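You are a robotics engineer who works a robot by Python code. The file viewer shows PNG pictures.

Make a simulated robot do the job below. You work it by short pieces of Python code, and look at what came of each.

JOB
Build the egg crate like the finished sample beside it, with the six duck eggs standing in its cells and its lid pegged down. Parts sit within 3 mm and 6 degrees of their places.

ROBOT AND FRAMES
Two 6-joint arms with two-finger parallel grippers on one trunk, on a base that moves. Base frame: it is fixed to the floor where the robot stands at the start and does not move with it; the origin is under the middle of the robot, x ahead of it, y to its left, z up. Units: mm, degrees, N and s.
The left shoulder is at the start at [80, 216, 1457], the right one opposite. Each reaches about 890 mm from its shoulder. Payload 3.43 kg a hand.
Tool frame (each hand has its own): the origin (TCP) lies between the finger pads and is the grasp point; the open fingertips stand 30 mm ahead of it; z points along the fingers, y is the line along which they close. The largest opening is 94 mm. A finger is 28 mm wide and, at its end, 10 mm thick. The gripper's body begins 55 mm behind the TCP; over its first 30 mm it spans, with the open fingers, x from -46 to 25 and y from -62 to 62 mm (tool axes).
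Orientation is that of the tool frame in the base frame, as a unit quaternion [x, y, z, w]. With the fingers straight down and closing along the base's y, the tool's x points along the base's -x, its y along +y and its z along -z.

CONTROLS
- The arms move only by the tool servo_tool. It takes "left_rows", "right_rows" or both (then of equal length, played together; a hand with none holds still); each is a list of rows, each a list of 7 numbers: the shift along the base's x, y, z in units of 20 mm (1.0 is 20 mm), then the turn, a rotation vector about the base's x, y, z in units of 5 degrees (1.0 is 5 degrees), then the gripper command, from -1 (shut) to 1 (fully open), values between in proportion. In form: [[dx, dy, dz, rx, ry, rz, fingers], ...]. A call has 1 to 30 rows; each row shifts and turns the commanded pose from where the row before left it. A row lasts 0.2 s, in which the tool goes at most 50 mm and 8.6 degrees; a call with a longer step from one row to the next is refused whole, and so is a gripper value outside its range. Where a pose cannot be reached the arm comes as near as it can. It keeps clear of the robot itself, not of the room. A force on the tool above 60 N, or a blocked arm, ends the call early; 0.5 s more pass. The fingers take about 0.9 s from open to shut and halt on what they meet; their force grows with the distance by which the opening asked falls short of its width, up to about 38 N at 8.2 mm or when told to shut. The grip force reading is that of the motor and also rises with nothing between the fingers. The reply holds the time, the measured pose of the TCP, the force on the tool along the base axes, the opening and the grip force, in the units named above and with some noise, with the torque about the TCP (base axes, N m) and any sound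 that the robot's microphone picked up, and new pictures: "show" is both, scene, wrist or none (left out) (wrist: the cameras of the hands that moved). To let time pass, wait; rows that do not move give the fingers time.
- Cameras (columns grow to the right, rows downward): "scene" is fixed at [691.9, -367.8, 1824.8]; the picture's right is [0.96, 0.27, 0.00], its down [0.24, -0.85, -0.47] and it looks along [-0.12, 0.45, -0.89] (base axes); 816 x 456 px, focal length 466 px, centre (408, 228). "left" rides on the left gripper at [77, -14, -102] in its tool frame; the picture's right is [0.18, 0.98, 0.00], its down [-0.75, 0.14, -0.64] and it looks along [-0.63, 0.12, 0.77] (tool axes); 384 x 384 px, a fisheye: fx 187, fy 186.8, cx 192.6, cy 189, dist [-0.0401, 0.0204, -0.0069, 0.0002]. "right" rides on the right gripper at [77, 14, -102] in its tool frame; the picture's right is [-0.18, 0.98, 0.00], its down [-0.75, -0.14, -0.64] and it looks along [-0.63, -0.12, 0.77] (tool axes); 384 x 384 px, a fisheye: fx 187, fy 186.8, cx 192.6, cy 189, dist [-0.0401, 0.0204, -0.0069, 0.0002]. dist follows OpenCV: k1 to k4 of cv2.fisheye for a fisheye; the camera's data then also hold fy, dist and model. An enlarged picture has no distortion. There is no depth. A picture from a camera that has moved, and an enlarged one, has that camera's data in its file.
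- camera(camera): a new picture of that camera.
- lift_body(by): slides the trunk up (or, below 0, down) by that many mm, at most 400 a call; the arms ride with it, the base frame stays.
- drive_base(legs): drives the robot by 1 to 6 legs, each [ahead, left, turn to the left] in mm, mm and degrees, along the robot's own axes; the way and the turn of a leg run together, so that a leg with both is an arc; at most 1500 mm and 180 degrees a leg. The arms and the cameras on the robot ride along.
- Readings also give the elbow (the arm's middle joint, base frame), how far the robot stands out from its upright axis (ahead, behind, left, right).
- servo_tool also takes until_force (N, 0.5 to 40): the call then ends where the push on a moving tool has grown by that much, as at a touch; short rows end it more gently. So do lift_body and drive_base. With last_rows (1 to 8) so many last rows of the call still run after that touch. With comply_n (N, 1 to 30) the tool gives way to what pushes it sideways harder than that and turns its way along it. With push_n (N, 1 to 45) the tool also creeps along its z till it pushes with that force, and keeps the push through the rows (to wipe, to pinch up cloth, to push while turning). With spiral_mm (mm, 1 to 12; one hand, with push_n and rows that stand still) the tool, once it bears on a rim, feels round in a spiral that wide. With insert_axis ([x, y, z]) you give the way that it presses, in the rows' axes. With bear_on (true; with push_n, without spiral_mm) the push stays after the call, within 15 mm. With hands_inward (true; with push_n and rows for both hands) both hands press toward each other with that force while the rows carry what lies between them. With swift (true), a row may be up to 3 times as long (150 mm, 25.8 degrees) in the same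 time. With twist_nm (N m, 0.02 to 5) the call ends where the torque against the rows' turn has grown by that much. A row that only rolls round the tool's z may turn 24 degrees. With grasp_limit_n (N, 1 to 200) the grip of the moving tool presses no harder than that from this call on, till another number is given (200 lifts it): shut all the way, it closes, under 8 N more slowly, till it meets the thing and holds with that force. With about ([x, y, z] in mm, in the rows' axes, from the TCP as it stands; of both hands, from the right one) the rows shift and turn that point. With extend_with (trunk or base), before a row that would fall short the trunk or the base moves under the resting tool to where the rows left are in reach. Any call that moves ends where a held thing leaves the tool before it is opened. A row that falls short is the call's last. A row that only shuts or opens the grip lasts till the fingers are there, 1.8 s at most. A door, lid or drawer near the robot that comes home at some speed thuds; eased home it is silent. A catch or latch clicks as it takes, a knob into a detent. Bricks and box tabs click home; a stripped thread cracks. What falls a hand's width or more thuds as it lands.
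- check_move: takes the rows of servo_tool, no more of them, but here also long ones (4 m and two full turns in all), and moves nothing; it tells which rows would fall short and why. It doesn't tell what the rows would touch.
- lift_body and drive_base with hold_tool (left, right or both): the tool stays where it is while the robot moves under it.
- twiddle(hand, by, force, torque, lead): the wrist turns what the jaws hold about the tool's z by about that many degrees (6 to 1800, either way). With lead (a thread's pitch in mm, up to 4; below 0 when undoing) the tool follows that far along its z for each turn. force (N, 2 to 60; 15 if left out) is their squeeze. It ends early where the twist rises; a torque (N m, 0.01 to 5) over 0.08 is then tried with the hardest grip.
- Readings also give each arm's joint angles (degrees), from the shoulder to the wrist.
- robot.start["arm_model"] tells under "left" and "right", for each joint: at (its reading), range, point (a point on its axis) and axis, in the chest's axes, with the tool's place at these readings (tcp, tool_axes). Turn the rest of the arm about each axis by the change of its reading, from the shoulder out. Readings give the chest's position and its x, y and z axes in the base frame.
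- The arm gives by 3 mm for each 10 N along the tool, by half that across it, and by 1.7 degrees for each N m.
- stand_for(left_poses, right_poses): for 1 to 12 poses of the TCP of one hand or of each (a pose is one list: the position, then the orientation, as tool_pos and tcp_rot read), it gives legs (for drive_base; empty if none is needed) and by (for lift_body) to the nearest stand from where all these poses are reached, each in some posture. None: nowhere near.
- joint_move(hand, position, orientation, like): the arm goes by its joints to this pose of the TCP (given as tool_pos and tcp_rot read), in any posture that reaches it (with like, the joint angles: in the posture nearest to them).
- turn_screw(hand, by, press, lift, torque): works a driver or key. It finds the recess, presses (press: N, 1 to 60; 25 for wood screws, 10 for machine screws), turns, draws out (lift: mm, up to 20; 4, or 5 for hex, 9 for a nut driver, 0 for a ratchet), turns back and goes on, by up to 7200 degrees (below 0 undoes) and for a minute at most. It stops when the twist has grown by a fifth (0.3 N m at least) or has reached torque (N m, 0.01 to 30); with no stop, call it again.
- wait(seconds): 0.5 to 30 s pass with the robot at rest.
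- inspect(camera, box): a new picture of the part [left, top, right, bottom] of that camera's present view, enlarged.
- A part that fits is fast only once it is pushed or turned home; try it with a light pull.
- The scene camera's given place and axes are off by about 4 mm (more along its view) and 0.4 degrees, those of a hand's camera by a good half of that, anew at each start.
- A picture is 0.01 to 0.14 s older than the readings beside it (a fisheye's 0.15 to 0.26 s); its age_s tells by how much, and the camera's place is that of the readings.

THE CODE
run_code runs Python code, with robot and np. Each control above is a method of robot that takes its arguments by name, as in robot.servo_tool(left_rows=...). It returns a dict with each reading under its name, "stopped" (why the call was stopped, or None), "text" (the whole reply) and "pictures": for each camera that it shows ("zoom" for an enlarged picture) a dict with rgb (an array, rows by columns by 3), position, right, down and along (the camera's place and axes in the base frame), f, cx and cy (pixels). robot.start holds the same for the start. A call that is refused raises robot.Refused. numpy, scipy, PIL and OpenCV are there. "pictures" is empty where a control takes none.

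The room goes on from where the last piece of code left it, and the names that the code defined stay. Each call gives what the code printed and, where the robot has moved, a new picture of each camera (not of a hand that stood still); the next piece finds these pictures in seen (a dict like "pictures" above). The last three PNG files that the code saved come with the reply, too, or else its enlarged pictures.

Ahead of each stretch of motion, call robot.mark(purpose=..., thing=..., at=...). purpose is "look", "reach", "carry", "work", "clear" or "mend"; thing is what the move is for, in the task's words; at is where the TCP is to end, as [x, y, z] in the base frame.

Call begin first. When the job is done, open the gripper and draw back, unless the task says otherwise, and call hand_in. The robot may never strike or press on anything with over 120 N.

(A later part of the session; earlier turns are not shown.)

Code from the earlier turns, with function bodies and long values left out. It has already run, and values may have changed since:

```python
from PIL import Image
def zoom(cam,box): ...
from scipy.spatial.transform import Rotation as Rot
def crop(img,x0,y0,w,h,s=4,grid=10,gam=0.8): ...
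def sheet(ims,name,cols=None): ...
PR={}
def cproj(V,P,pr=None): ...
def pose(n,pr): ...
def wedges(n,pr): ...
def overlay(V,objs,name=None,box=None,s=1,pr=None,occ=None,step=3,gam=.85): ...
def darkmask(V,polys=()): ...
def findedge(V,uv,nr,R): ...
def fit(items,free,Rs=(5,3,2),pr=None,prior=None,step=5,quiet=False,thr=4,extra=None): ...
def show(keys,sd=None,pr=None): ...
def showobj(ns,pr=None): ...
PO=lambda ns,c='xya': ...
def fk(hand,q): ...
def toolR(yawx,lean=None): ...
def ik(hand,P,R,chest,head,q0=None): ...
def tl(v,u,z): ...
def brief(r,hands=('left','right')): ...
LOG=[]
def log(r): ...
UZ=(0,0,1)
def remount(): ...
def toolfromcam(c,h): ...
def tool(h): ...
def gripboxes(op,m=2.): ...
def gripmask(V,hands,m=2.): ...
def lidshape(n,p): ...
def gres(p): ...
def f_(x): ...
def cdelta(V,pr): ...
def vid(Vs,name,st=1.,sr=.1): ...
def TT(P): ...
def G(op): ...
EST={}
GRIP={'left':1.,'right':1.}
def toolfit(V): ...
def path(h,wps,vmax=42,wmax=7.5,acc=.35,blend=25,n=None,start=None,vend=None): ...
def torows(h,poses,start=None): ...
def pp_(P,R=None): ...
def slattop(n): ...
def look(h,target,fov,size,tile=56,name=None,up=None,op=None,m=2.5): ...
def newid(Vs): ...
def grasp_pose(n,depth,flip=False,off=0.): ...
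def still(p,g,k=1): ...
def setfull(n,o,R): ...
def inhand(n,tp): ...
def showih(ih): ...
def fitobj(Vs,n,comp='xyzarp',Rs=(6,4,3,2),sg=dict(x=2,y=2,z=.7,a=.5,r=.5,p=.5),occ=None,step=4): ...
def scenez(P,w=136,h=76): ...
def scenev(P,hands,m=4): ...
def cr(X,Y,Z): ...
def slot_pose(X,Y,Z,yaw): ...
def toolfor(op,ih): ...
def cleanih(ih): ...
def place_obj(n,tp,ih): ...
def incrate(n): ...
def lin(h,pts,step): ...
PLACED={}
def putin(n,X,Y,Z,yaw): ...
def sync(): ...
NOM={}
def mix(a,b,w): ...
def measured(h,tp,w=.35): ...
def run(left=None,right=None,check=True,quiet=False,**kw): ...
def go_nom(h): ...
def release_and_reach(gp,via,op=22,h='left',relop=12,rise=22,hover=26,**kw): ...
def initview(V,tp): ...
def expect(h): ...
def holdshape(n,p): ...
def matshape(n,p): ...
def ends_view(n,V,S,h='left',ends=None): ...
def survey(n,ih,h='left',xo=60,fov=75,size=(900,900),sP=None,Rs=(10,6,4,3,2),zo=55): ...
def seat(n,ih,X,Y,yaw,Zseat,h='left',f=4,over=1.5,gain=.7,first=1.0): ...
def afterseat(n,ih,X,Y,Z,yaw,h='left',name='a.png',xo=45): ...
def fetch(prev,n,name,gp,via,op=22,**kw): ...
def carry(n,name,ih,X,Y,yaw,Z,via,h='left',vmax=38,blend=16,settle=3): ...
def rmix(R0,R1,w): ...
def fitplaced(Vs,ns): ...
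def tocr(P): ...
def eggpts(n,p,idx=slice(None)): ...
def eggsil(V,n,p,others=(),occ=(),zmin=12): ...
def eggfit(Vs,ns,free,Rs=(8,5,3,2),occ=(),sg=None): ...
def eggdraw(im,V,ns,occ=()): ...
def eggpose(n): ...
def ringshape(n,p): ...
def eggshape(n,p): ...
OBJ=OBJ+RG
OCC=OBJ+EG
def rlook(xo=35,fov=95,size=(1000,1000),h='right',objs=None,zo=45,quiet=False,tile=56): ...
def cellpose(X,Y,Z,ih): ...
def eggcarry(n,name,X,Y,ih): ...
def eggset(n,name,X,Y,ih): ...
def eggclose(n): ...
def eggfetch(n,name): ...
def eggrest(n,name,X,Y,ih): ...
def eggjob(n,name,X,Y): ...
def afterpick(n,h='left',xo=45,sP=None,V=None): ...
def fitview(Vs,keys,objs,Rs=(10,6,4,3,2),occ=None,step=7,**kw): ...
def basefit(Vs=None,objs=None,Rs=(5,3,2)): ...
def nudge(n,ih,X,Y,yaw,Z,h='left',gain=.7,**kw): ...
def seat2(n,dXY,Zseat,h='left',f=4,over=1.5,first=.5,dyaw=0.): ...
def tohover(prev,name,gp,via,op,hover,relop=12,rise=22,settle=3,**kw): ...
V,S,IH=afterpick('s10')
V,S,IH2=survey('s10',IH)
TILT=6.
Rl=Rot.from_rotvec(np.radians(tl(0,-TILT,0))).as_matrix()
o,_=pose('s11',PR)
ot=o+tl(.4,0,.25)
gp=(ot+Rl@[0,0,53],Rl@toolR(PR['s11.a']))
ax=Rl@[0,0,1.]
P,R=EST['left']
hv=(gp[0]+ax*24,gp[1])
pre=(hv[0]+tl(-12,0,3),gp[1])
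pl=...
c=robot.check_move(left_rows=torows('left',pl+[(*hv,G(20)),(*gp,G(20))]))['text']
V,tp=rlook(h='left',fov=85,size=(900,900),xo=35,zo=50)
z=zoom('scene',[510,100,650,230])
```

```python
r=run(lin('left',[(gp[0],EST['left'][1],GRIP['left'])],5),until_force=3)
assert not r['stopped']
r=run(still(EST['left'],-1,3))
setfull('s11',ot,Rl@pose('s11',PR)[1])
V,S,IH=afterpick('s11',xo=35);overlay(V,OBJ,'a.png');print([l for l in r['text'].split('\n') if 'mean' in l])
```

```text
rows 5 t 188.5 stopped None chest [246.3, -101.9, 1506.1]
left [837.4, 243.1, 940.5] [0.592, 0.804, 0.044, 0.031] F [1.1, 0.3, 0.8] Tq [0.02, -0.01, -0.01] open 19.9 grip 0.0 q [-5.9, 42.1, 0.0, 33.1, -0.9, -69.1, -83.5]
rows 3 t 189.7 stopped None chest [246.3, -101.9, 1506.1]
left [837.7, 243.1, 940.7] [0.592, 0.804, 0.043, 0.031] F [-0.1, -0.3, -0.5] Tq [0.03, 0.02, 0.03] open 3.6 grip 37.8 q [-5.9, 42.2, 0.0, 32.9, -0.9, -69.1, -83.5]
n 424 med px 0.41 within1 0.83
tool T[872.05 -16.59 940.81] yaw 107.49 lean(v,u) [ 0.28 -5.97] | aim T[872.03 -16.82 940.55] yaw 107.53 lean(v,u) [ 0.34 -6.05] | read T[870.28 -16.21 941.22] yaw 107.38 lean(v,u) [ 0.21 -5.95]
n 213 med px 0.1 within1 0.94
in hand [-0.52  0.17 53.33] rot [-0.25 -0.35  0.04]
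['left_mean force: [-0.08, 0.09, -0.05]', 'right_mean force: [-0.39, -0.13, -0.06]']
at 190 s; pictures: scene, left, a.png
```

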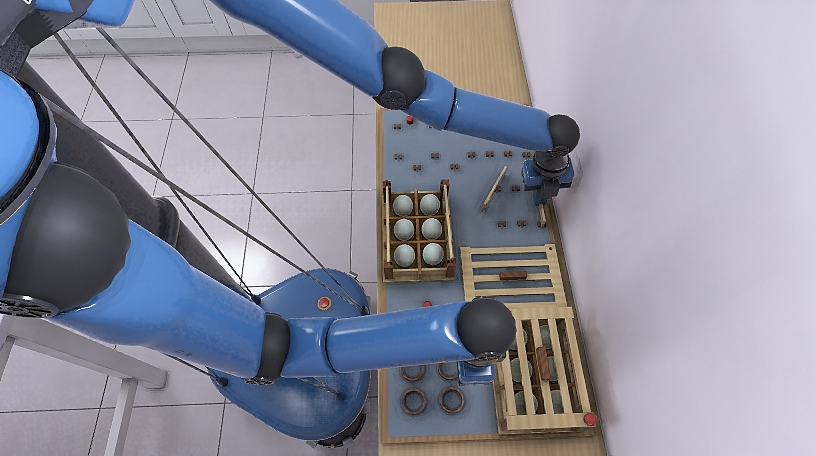

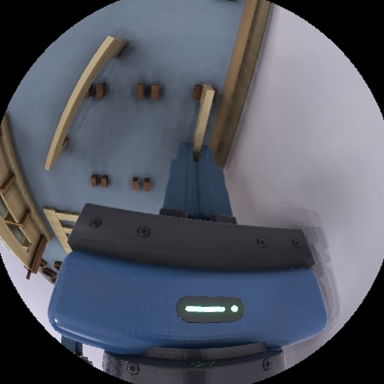

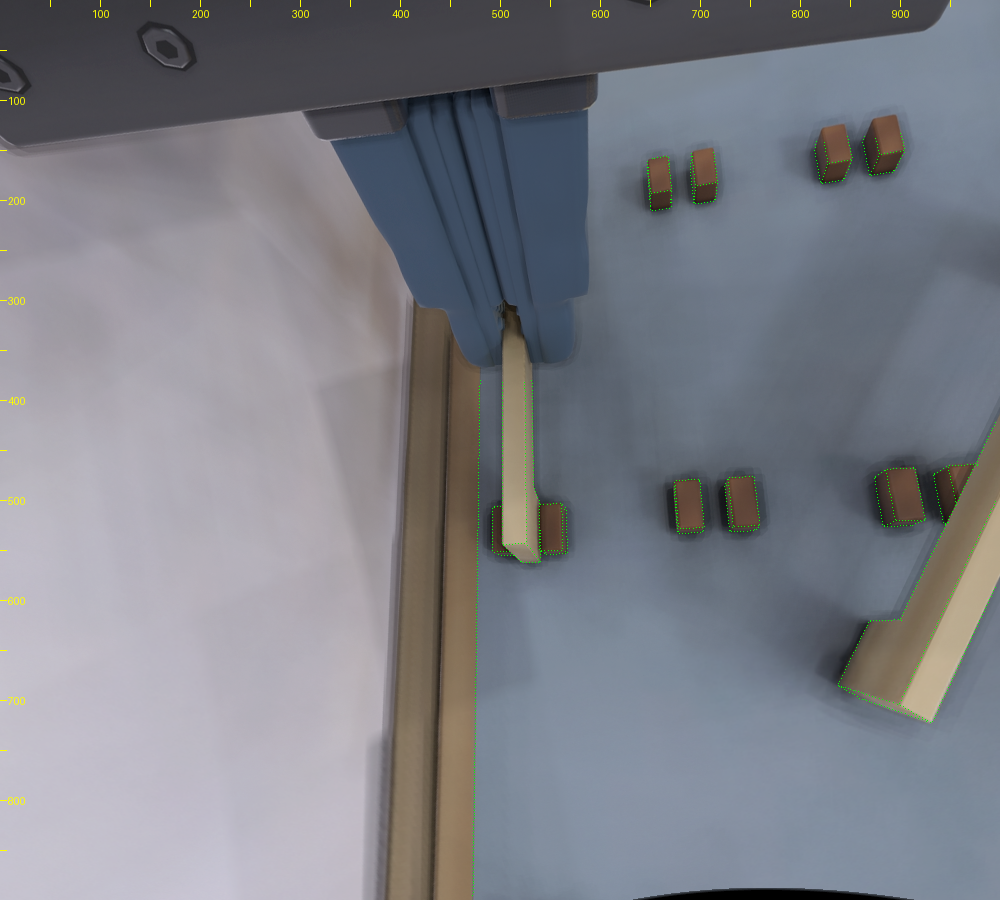

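```python
r=carry('s11','first short upper wall board',IH,-.4,-94,180,66.5,lambda P,R,hp:[(P+ax*42,R,-1),(np.r_[(P+tl(-70,-25,0))[:2],1025],R,-1),(np.r_[(P+tl(-130,-60,0))[:2],1038],rmix(R,hp[1],.25),-1),(np.r_[(hp[0]+tl(-2,3,0))[:2],1038],hp[1],-1)],blend=12,settle=4)
V,S,IH2=survey('s11',IH,xo=45,sP=cr(10,-94,60));incrate('s11');overlay(V,OBJ,'a.png',occ=OCC);ends_view('s11',V,S)
```

```text
[[871, -17, 951], [869, -17, 974], [846, -25, 996], [817, -36, 1015], [793, -47, 1027], [773, -59, 1031], [754, -70, 1035], [736, -81, 1038], [720, -92, 1038], [704, -103, 1038], [687, -114, 1038], [671, -126, 1038], [655, -137, 1038], [639, -148, 1038], [623, -159, 1038], [607, -170, 1038], [594, -178, 1038], [592, -182, 1027], [593, -184, 1019]]
rows 23 t 194.4 stopped None chest [246.3, -102.0, 1506.1]
left [621.7, 2.5, 1019.4] [-0.152, 0.988, 0.0, 0.0] F [0.3, -0.8, 0.1] Tq [-0.01, 0.0, 0.01] open 3.6 grip 38.0 q [-36.1, 5.5, 0.0, 104.8, 0.0, -110.2, 36.4]
n 1642 med px 0.49 within1 0.74
tool T[ 593.14 -182.74 1018.22] yaw 197.51 lean(v,u) [ 0.04 -0.31] | aim T[ 593.25 -183.55 1019.42] yaw 197.42 lean(v,u) [-0.07  0.21] | read T[ 592.22 -184.02 1020.07] yaw 197.48 lean(v,u) [-0.09 -0.  ]
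pred s11 ends [-59.   -93.18  64.77] [ 58.95 -93.01  65.84] mid [ -0.03 -93.09  65.3 ] yaw,pitch,roll [-179.91    0.52   -0.11]
scene s11 ends [-58.59 -93.29  64.77] [ 59.36 -93.24  65.84] mid [  0.39 -93.27  65.3 ] yaw,pitch,roll [-179.98    0.52   -0.11]
hand  s11 ends [-59.01 -93.29  64.77] [ 58.94 -93.14  65.84] mid [ -0.04 -93.21  65.3 ] yaw,pitch,roll [-179.93    0.52   -0.11]
in hand [-0.64  0.04 53.33] rot [-0.07 -0.21  0.07]
s11 ends [-58.88 -93.29  64.77] [ 59.07 -93.17  65.84] mid [  0.09 -93.23  65.3 ] yaw,pitch,roll [-179.94    0.52   -0.11]
at 194 s; pictures: scene, left, a.png, b.png
```

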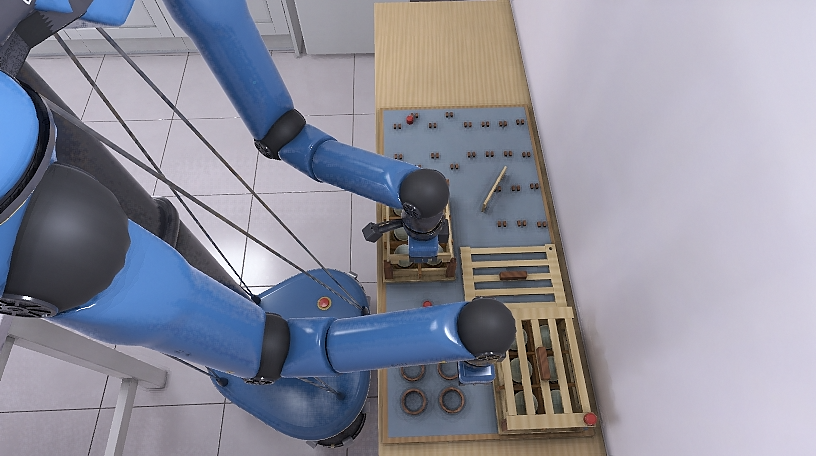

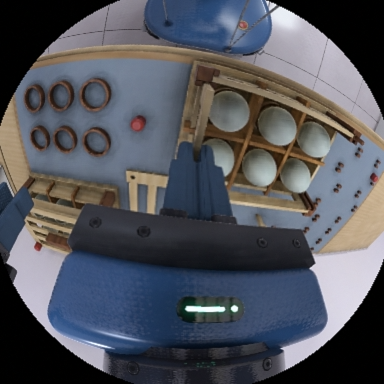

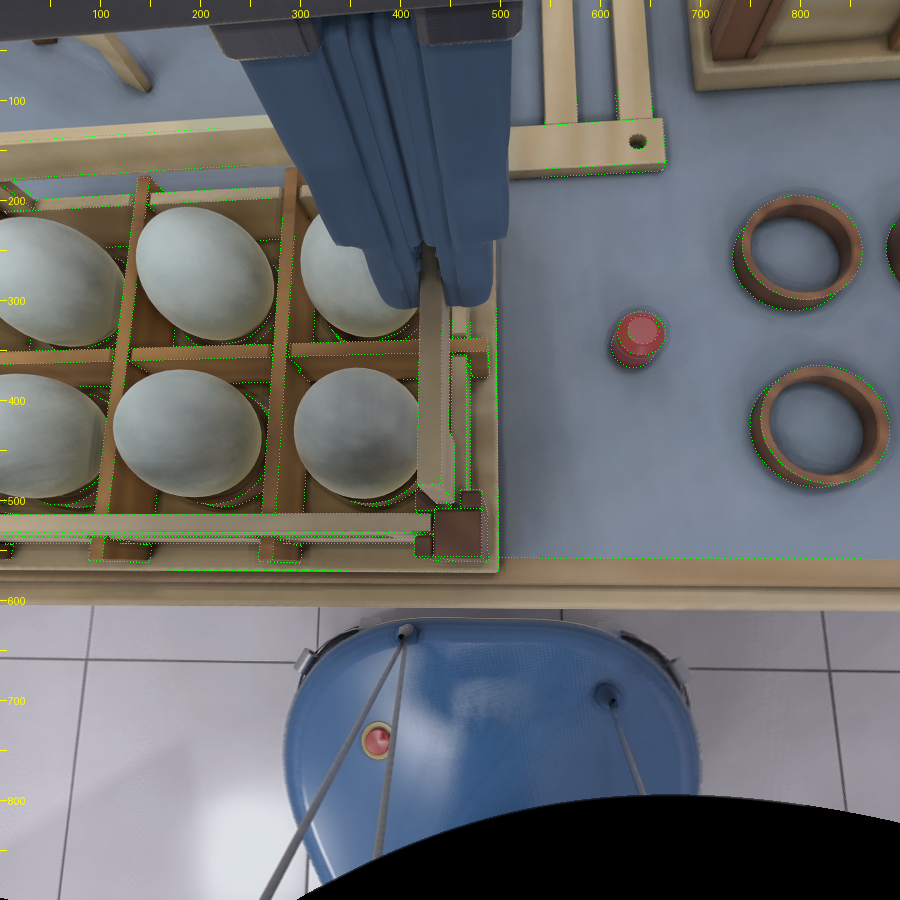

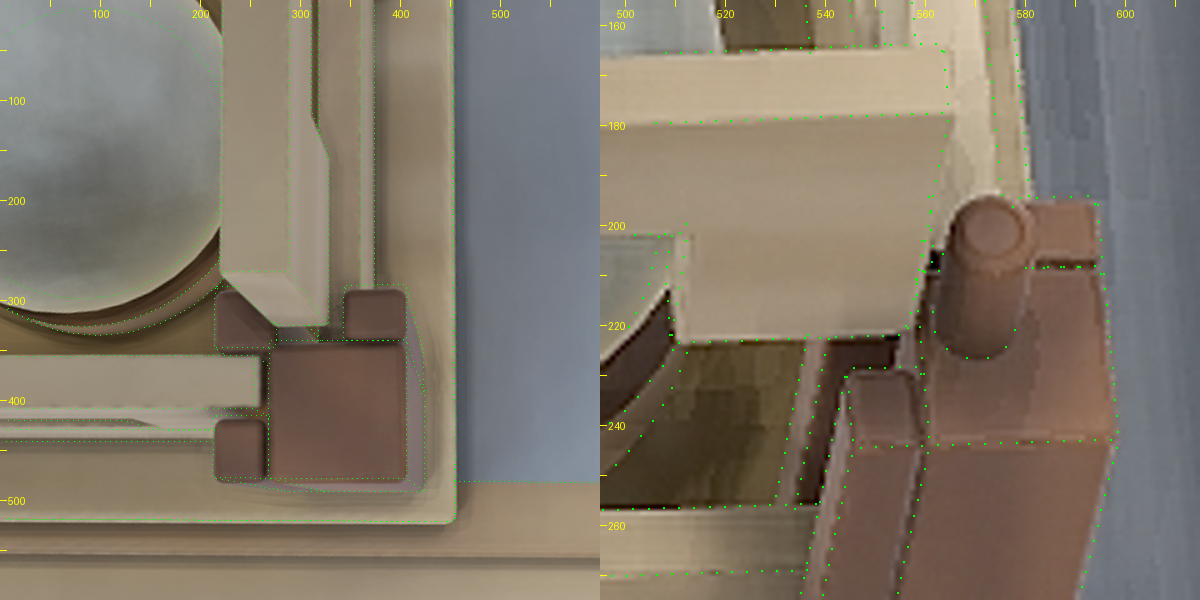

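```python
def seat2(n,dXY,Zseat,h='left',f=4,over=1.5,first=.5,dyaw=0.,dwell=0):
    P,R=EST[h];o,_=pose(n,PR);Z=(o-cr(0,0,0))[2];Ra=Rot.from_euler('z',dyaw,degrees=True).as_matrix()@R
    Pa=P+pose('base',PR)[1]@[dXY[0],dXY[1],0];before=tool(h)[0]
    pts=lin(h,[(Pa-[0,0,first],Ra,-1),(Pa-[0,0,Z-Zseat+over],Ra,-1)],5)
    if dwell: pts=[pts[0],(pts[0][0]-[0,0,.6],Ra,-1)]+pts[1:]
    r=run(**{h:pts},until_force=f)
    got=Z+(tool(h)[0]-before)[2];print('bottom now at',round(got,1),'wanted',Zseat);return got
robot.mark(purpose='carry',thing='first short upper wall board',at=toolfor(slot_pose(0,-94,28,180),IH2)[0].round(1).tolist())
got=seat2('s11',(-.45,-.65),28,first=0,dwell=1)
V=afterseat('s11',IH2,0,-94,28,180,xo=35)
```

```text
rows 10 t 197.1 stopped stopped in row 10 (left hand): the force on the tool changed by as much as was asked; the commanded pose now lies on the row's line, as far along as the tool got chest [246.4, -102.0, 1506.0]
left [620.8, 2.0, 985.8] [-0.152, 0.988, 0.0, -0.001] F [-0.8, -0.2, 0.1] Tq [0.01, 0.06, -0.01] open 3.6 grip 38.3 q [-36.1, 4.6, 0.0, 99.7, 0.0, -104.4, 36.5]
bottom now at 30.2 wanted 28
n 682 med px 0.64 within1 0.73
base moved [-0.09 -0.16] 0.08 at [593.93 -89.61] 17.46
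n 1257 med px 0.48 within1 0.73
tool T[ 593.1  -183.49  984.34] yaw 197.55 lean(v,u) [ 0.04 -0.12] | aim T[ 592.69 -183.39  983.16] yaw 197.51 lean(v,u) [ 0.04 -0.31] | read T[ 592.02 -184.89  985.01] yaw 197.41 lean(v,u) [-0.03  0.2 ]
s11 ends [-59.11 -93.99  31.08] [ 58.84 -93.85  31.77] mid [ -0.13 -93.92  31.43] yaw,pitch,roll [-179.93    0.33   -0.11]
at 197 s; pictures: scene, left, a.png
```

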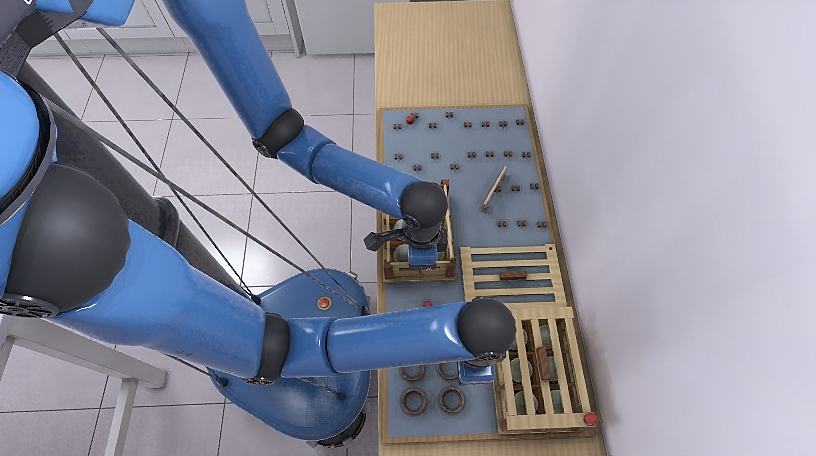

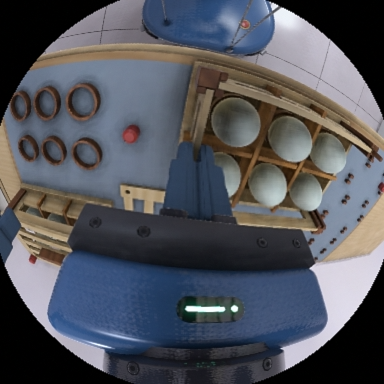

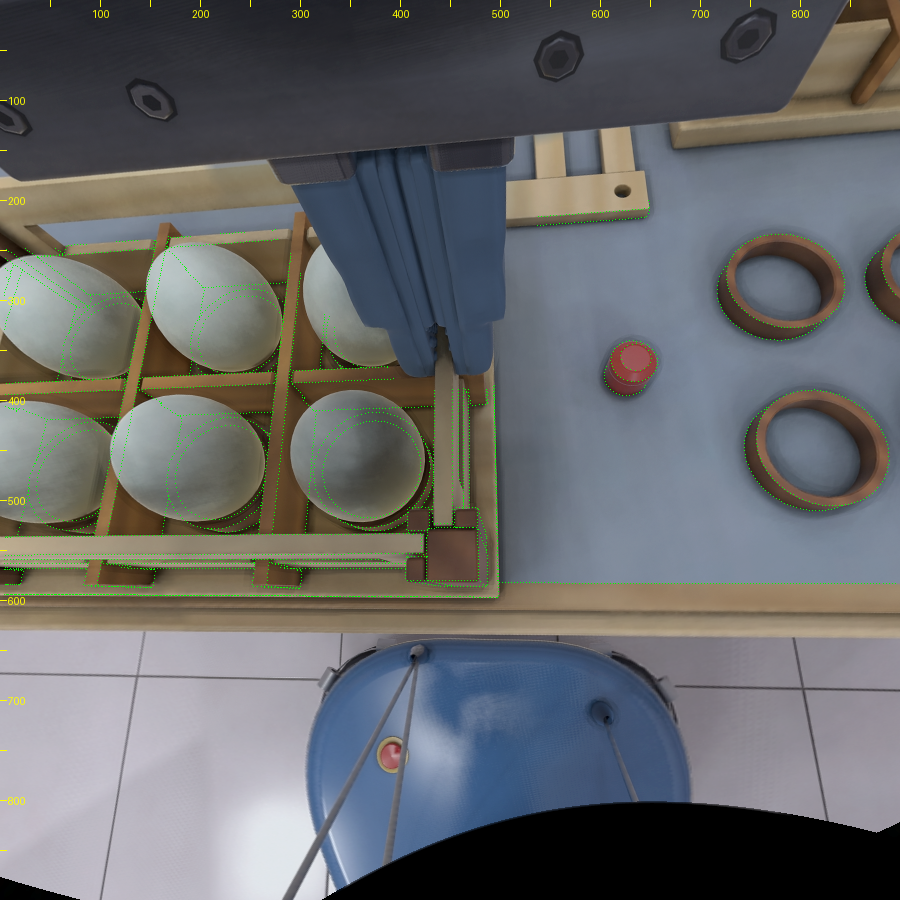

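```python
del PLACED['s11'];place_obj('s11',EST['left'],IH2)
S=scenez(cr(10,-94,40));a=overlay(S,['s11','s9','base','s2'],box=(170,150,640,330),s=3,step=9,occ=OCC);b=crop(S['rgb'],170,150,470,180,3,0,.7);sheet([a,b],'a.png',1)
Vr=look('right',cr(0,-94,35),40,(900,600),tile=30,up=UZ,name='b.png')
```

```text
at 197 s; pictures: a.png, b.png
```

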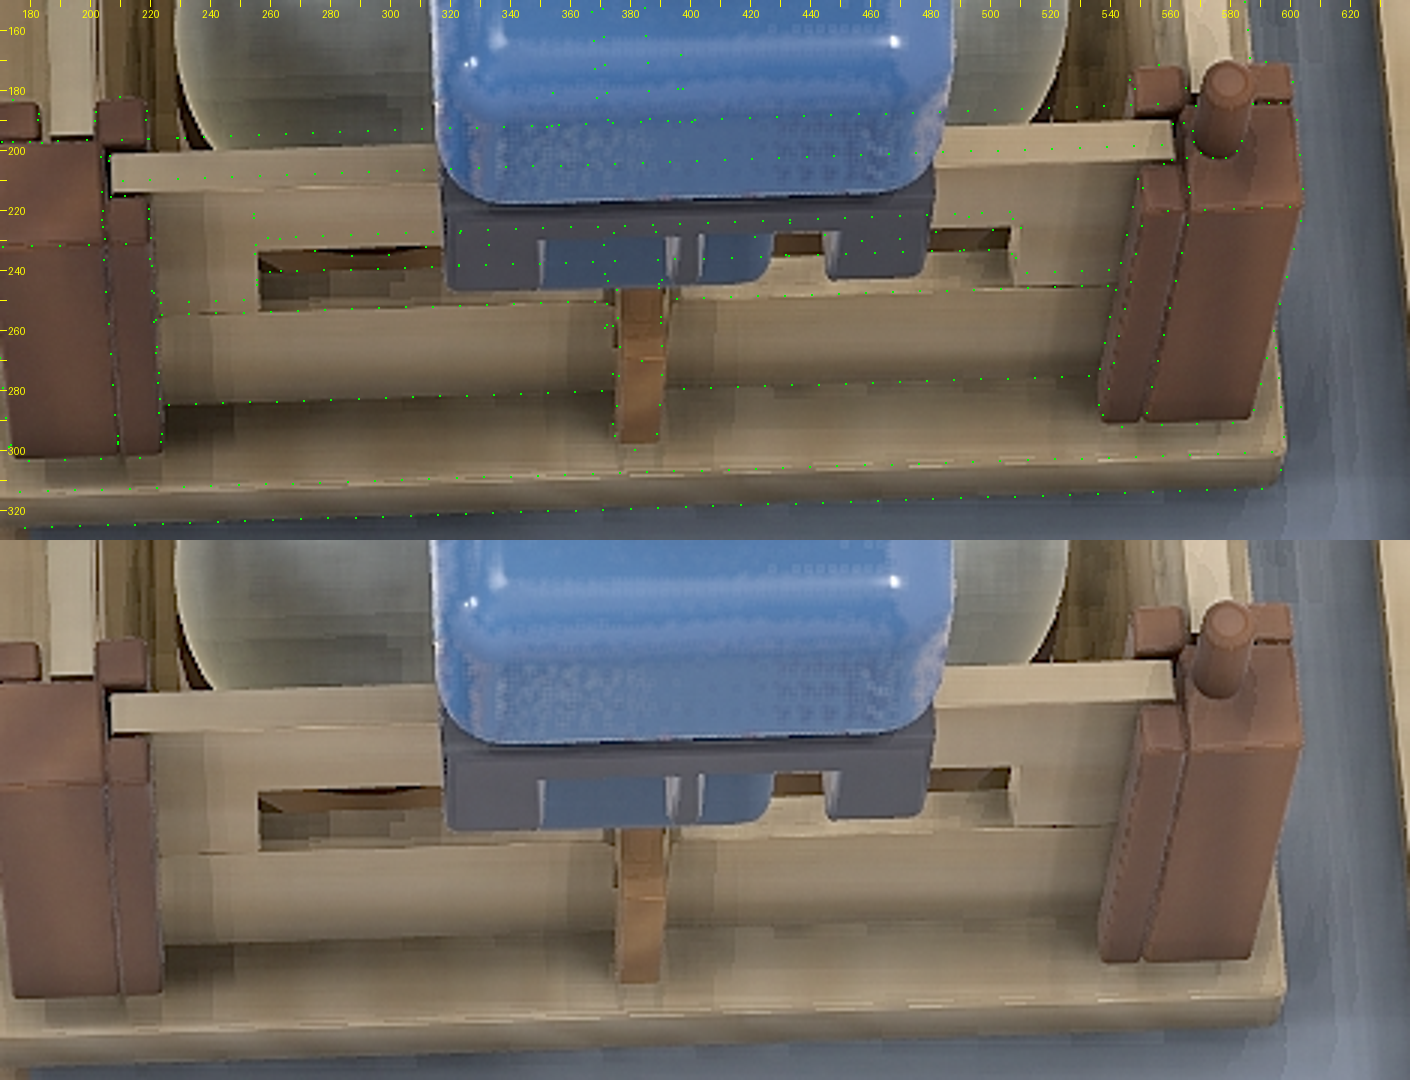

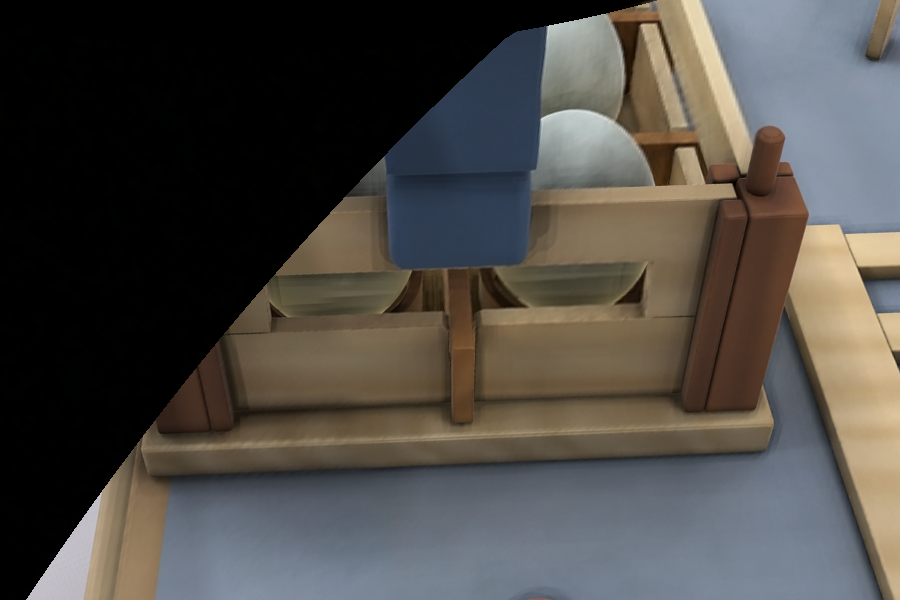

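```python
k=newid([Vr]);initview(Vr,NOM['right']);putin('s11',0,-94,28,180)
fitview([Vr],k,['base','s9','s2','lid']);print(pp_(toolfit(Vr)))
P,R=EST['left'];print('tips',cproj(Vr,[P+R@[x,-4.5,30] for x in(-13.5,13.5)]),'step',cproj(Vr,[P+R@[x,-15.5,0] for x in(-13.5,13.5)]))
sd=fitobj([Vr,S],'s11',sg=dict(x=.7,y=.3,z=3,a=.3,r=.3,p=1));incrate('s11');sync()
overlay(Vr,OBJ,'a.png',occ=OCC)
for c in('left','right','scene'):print(c,robot.camera(camera=c)['pictures'][c]['age_s'])
print(pp_(tool('left')))
```

```text
n 866 med px 0.72 within1 0.68
T[ 660.64 -395.1  1034.57] yaw 197.84 lean(v,u) [0.28 0.31]
tips [[519.23 242.41]
 [393.94 247.16]] step [[529.98 166.23]
 [389.33 171.28]]
n 462 med px 0.34 within1 0.92
s11 ends [-59.01 -94.16  27.7 ] [ 58.95 -93.88  27.86] mid [ -0.03 -94.02  27.78] yaw,pitch,roll [-179.87    0.08   -0.17]
left 0.182
right 0.184
scene 0.065
T[ 592.02 -184.89  985.01] yaw 197.41 lean(v,u) [-0.03  0.2 ]
at 197 s; pictures: a.png
```

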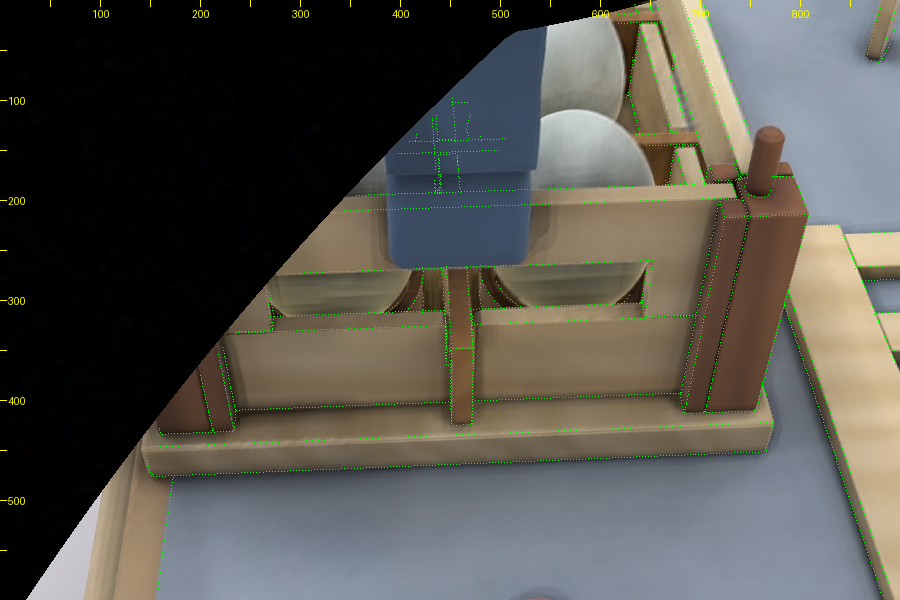

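```python
gp=grasp_pose('s8',14,flip=True);print(pp_(gp))
r=fetch('first short upper wall board','s8','second short upper wall board',gp,lambda P:[(P+tl(20,22,26),rmix(EST['left'][1],gp[1],.1),G(16)),(tl(700,-62,1008),rmix(EST['left'][1],gp[1],.65),G(20))],op=20,hover=24,rise=18)
V,S,IH=afterpick('s8',xo=35,sP=slattop('s8'));overlay(V,OBJ,'a.png');
```

```text
T[777.48  20.94 939.59] yaw 255.84 lean(v,u) [0. 0.]
[[593, -184, 984], [593, -184, 996], [605, -171, 1007], [626, -147, 1010], [646, -124, 1009], [666, -101, 1009], [686, -78, 1008], [708, -54, 1005], [735, -25, 994], [761, 4, 982], [777, 21, 968], [777, 21, 948], [777, 21, 940]]
rows 13 t 201.3 stopped None chest [246.2, -101.9, 1506.1]
left [736.8, 252.0, 939.0] [-0.614, 0.789, 0.0, -0.003] F [0.6, -0.6, -0.5] Tq [0.04, -0.01, 0.02] open 3.6 grip 37.7 q [-2.3, 23.3, 0.0, 65.7, 0.0, -89.2, 61.0]
n 663 med px 0.64 within1 0.69
tool T[778.42  21.46 939.79] yaw 255.70 lean(v,u) [-0.25  0.31] | aim T[777.48  20.94 939.59] yaw 255.84 lean(v,u) [0. 0.] | read T[776.96  20.3  939.38] yaw 255.78 lean(v,u) [-0.08  0.22]
n 227 med px 0.46 within1 0.82
in hand [ 0.4   0.22 52.13] rot [-0.3  -0.43 -0.02]
at 201 s; pictures: scene, left, a.png
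```

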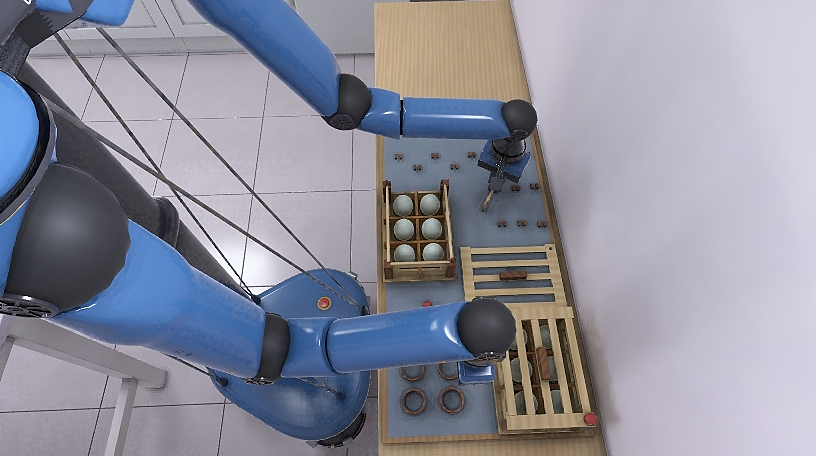

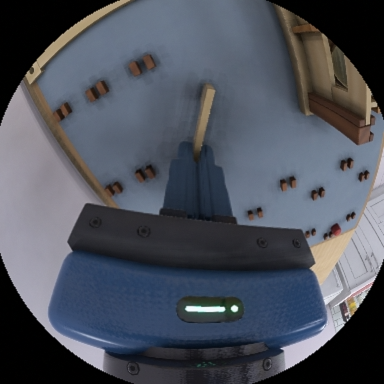

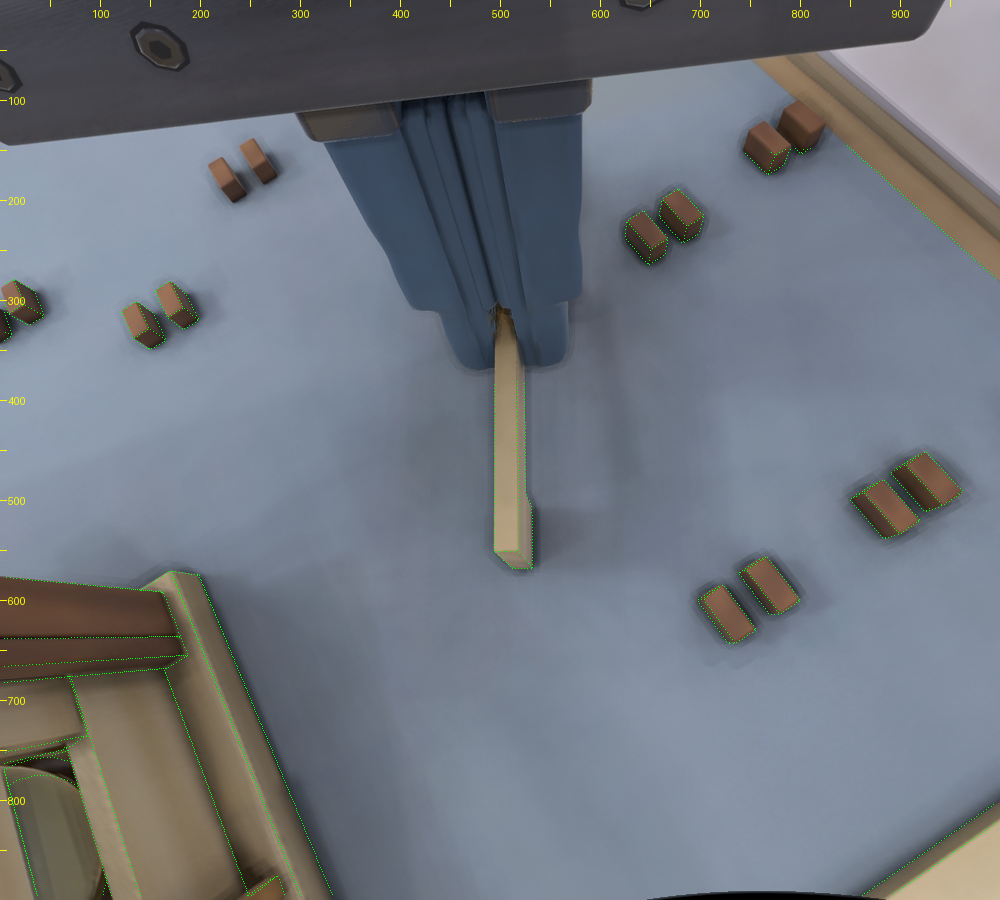

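```python
r=carry('s8','second short upper wall board',IH,.2,94,0,66.8,lambda P,R,hp:[(P+[0,0,40],R,-1),(np.r_[(P+tl(-30,-2,0))[:2],1035],rmix(R,hp[1],.2),-1),(np.r_[(hp[0]+tl(3,0,0))[:2],1037],hp[1],-1)],blend=12,settle=4)
V,S,IH2=survey('s8',IH,xo=45,sP=cr(10,94,60));incrate('s8');overlay(V,OBJ,'a.png',occ=OCC);ends_view('s8',V,S)
```

```text
[[778, 21, 949], [778, 21, 971], [766, 20, 1002], [749, 19, 1032], [728, 17, 1035], [706, 15, 1036], [684, 13, 1036], [662, 11, 1036], [640, 9, 1036], [618, 6, 1037], [601, 5, 1037], [596, 4, 1026], [595, 4, 1019]]
rows 17 t 204.8 stopped None chest [246.2, -101.9, 1506.1]
left [567.9, 180.5, 1018.3] [-0.15, 0.989, 0.001, -0.003] F [0.0, -0.1, -0.1] Tq [0.03, -0.04, -0.04] open 3.6 grip 37.6 q [-7.2, -5.2, 0.0, 116.7, 0.0, -111.8, 7.5]
n 1854 med px 0.66 within1 0.67
tool T[ 594.77    2.98 1018.44] yaw 197.27 lean(v,u) [-0.03  0.28] | aim T[ 594.84    4.37 1018.51] yaw 197.39 lean(v,u) [-0.09  0.26] | read T[ 594.11    1.91 1018.1 ] yaw 197.34 lean(v,u) [-0.06  0.36]
pred s8 ends [59.09 92.54 66.71] [-58.86  92.79  66.75] mid [ 0.11 92.67 66.73] yaw,pitch,roll [-0.12  0.02  0.06]
scene s8 ends [59.38 92.44 66.71] [-58.57  92.44  66.75] mid [ 0.4  92.44 66.73] yaw,pitch,roll [-0.    0.02  0.06]
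hand  s8 ends [58.99 92.22 66.71] [-58.96  92.71  66.75] mid [ 0.02 92.46 66.73] yaw,pitch,roll [-0.24  0.02  0.06]
in hand [ 0.37  0.01 52.13] rot [-0.09 -0.26  0.03]
s8 ends [59.11 92.28 66.71] [-58.84  92.63  66.75] mid [ 0.13 92.46 66.73] yaw,pitch,roll [-0.17  0.02  0.06]
at 205 s; pictures: scene, left, a.png, b.png
```

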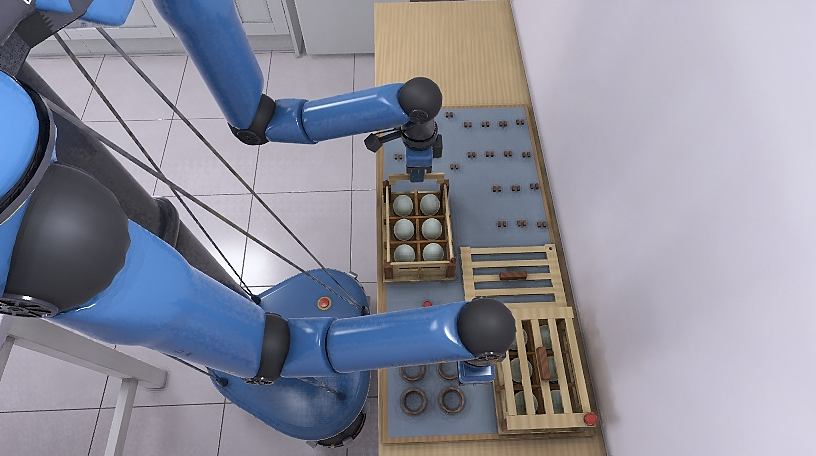

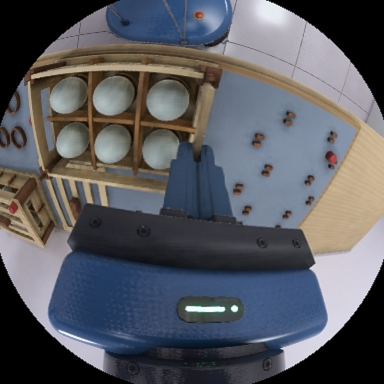

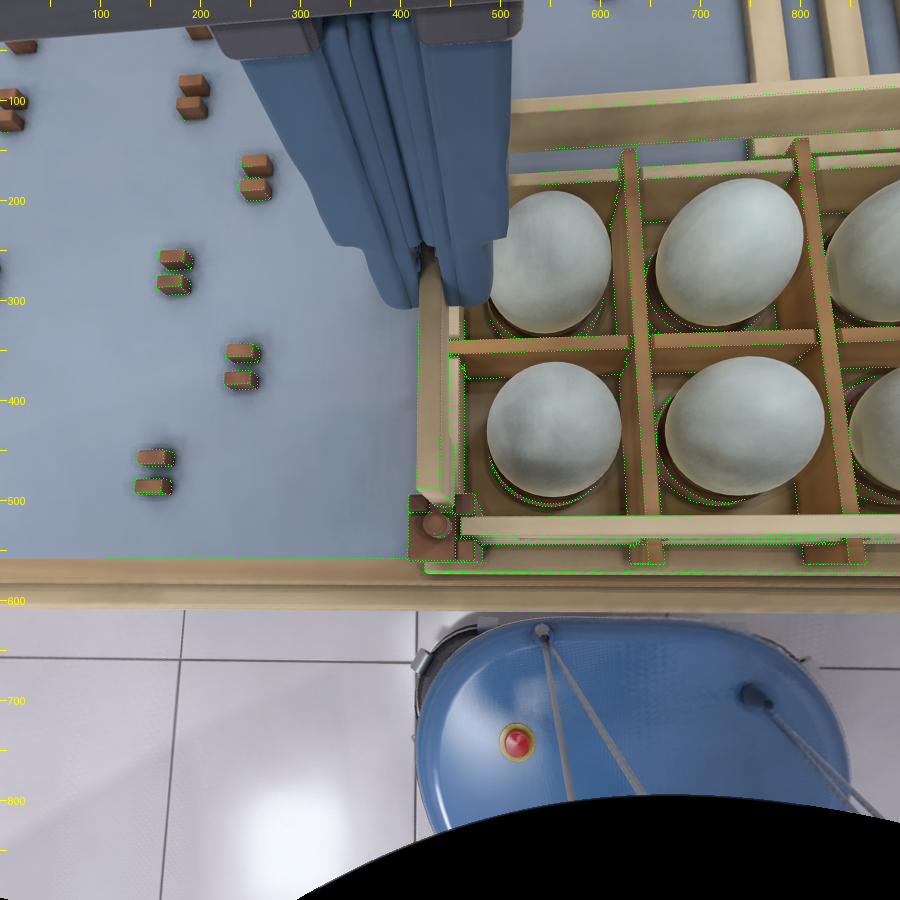

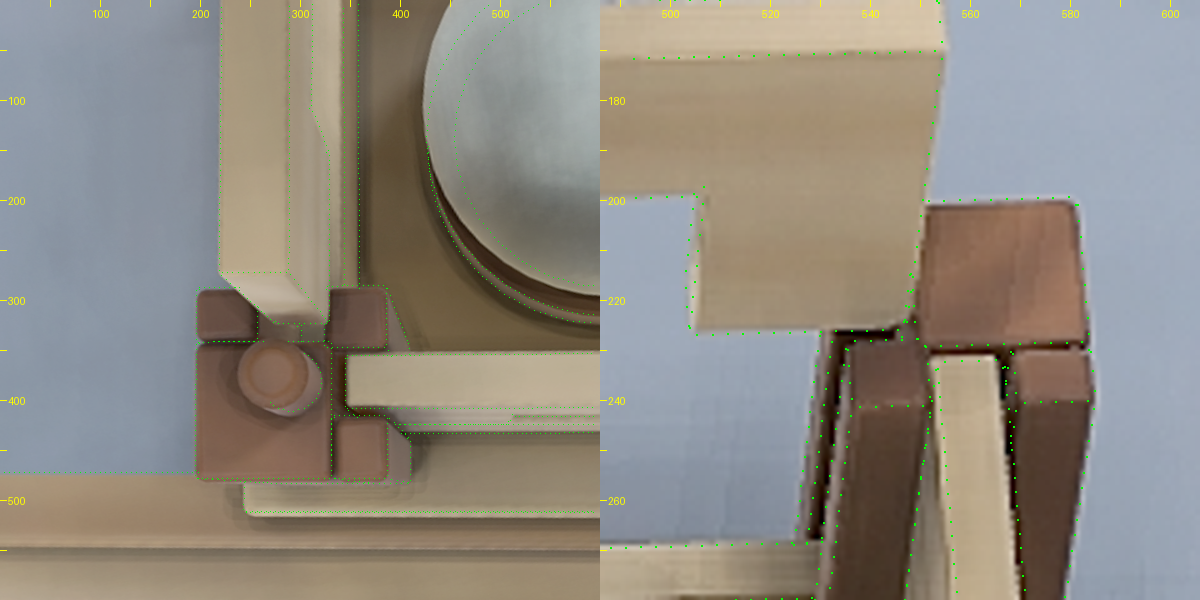

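```python
import inspect as _i
robot.mark(purpose='carry',thing='second short upper wall board',at=toolfor(slot_pose(0,94,28,0),IH2)[0].round(1).tolist())
got=seat2('s8',(-.3,1.25),28,first=.5,dwell=1)
if abs(got-28)<2.5:
    V=afterseat('s8',IH2,0,94,28,0,xo=35)
```

```text
rows 10 t 206.8 stopped stopped in row 7 (left hand): the force on the tool changed by as much as was asked; the commanded pose now lies on the row's line, as far along as the tool got chest [246.1, -101.7, 1506.0]
left [566.3, 183.0, 1002.5] [-0.15, 0.989, 0.0, -0.003] F [0.7, -0.1, 0.3] Tq [-0.05, -0.02, -0.03] open 3.6 grip 37.9 q [-6.9, -5.9, 0.0, 114.2, 0.0, -108.6, 7.2]
bottom now at 51.3 wanted 28
at 207 s; pictures: scene, left
```

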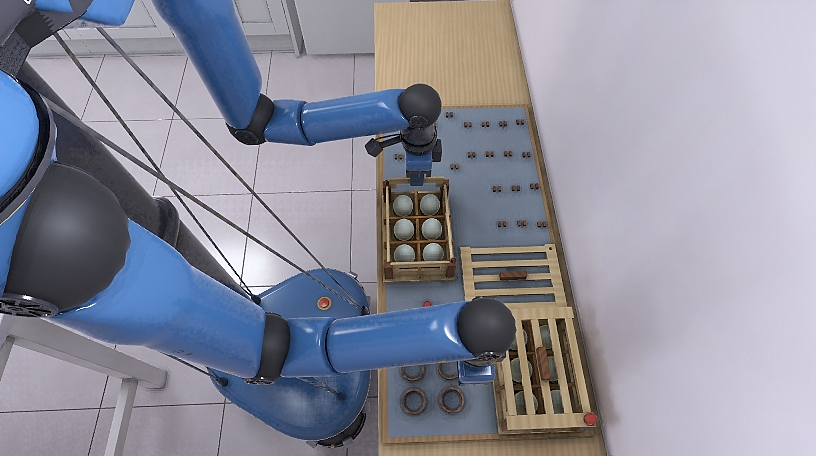

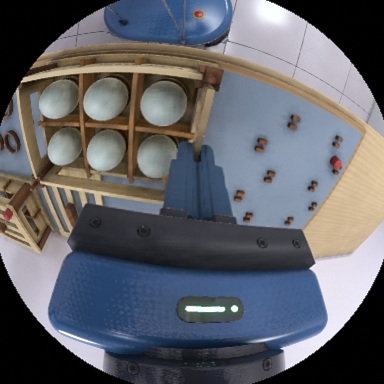

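```python
V,S,ihx=survey('s8',IH2,xo=35)
overlay(V,OBJ,'a.png',occ=OCC)
from PIL import Image
Image.fromarray(V['rgb']).save('b.png') if 'rgb' in V else print(V.keys())
```

```text
n 1675 med px 0.46 within1 0.74
tool T[ 594.73    4.82 1001.37] yaw 197.31 lean(v,u) [-0.03  0.28] | aim T[ 594.47    4.23 1003.02] yaw 197.27 lean(v,u) [-0.03  0.28] | read T[ 594.18    4.02 1002.67] yaw 197.36 lean(v,u) [-0.1   0.22]
pred s8 ends [59.08 94.16 49.64] [-58.87  94.43  49.67] mid [ 0.1  94.3  49.65] yaw,pitch,roll [-0.13  0.02  0.06]
scene s8 ends [59.33 94.29 49.64] [-58.62  94.36  49.67] mid [ 0.36 94.32 49.65] yaw,pitch,roll [-0.04  0.02  0.06]
hand  s8 ends [59.03 94.15 49.64] [-58.92  94.53  49.67] mid [ 0.06 94.34 49.65] yaw,pitch,roll [-0.18  0.02  0.06]
in hand [ 0.33  0.05 52.13] rot [-0.09 -0.26  0.04]
at 207 s; pictures: a.png, b.png
```

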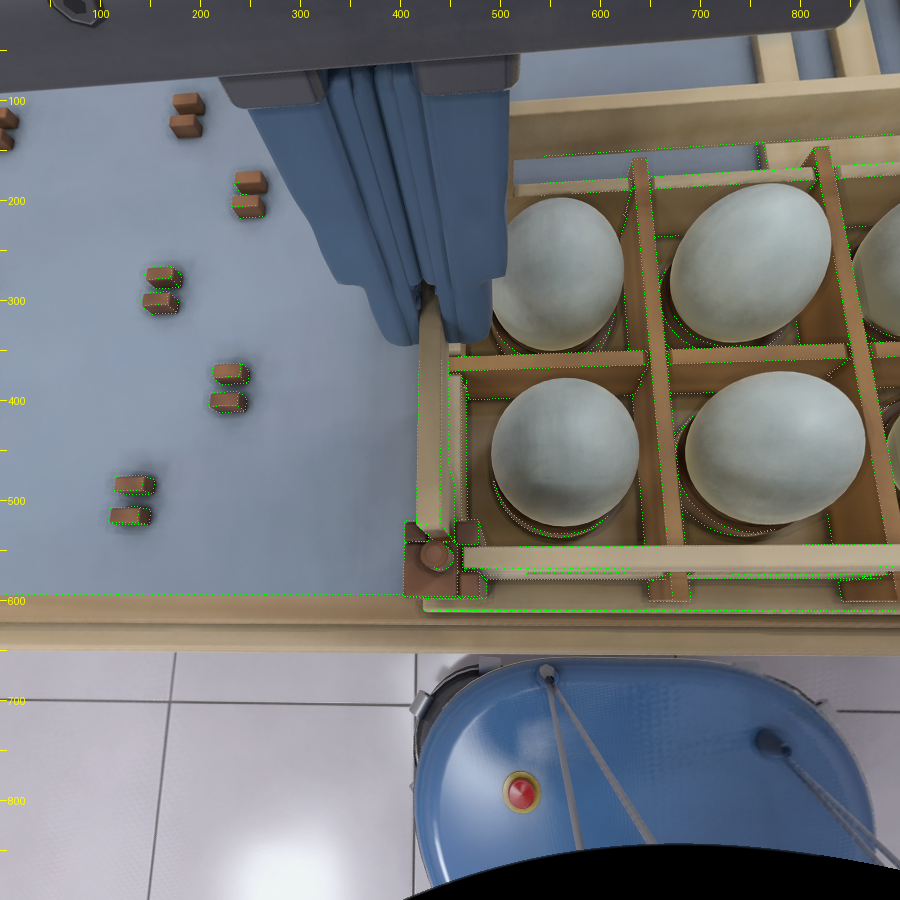

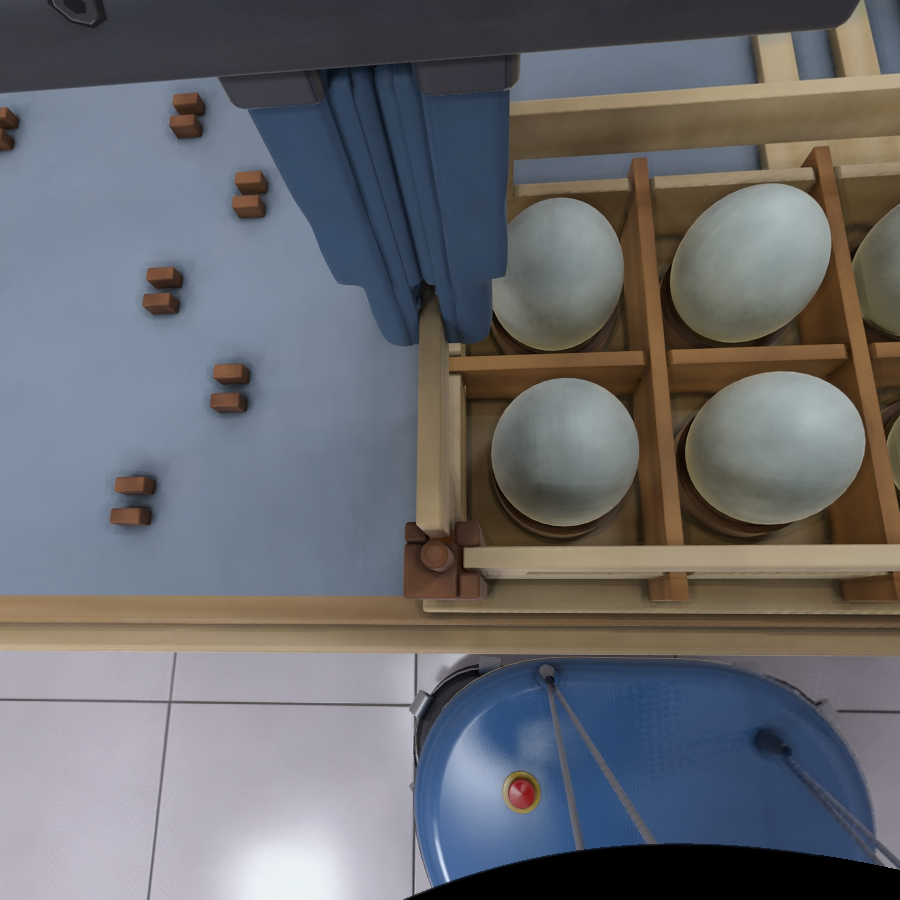

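```python
print(LOG[-1].get('text','')[:600] if isinstance(LOG[-1],dict) else '')
place_obj('s8',EST['left'],IH2)
got=seat2('s8',(0,-.2),28,first=4,f=5)
if abs(got-28)<2.5:
    V=afterseat('s8',IH2,0,94,28,0,xo=35)
```

```text
rows 5 t 208.6 stopped stopped in row 5 (left hand): the force on the tool changed by as much as was asked; the commanded pose now lies on the row's line, as far along as the tool got chest [245.9, -102.0, 1506.0]
left [565.4, 182.5, 979.1] [-0.15, 0.989, 0.0, -0.002] F [-1.0, 0.5, 1.6] Tq [-0.01, -0.03, -0.03] open 3.6 grip 38.0 q [-6.9, -6.5, 0.0, 110.9, 0.0, -104.6, 7.2]
bottom now at 27.2 wanted 28
n 1343 med px 0.54 within1 0.83
base moved [0.04 0.03] -0.01 at [594.04 -89.46] 17.4
n 1212 med px 0.52 within1 0.75
tool T[594.56   4.61 979.87] yaw 197.28 lean(v,u) [0.07 0.2 ] | aim T[594.73   4.62 978.96] yaw 197.31 lean(v,u) [-0.03  0.28] | read T[593.59   4.48 980.26] yaw 197.31 lean(v,u) [-0.17  0.14]
s8 ends [58.96 94.01 28.22] [-58.99  94.33  28.09] mid [-0.02 94.17 28.15] yaw,pitch,roll [-0.15 -0.06  0.16]
at 209 s; pictures: scene, left, a.png
```

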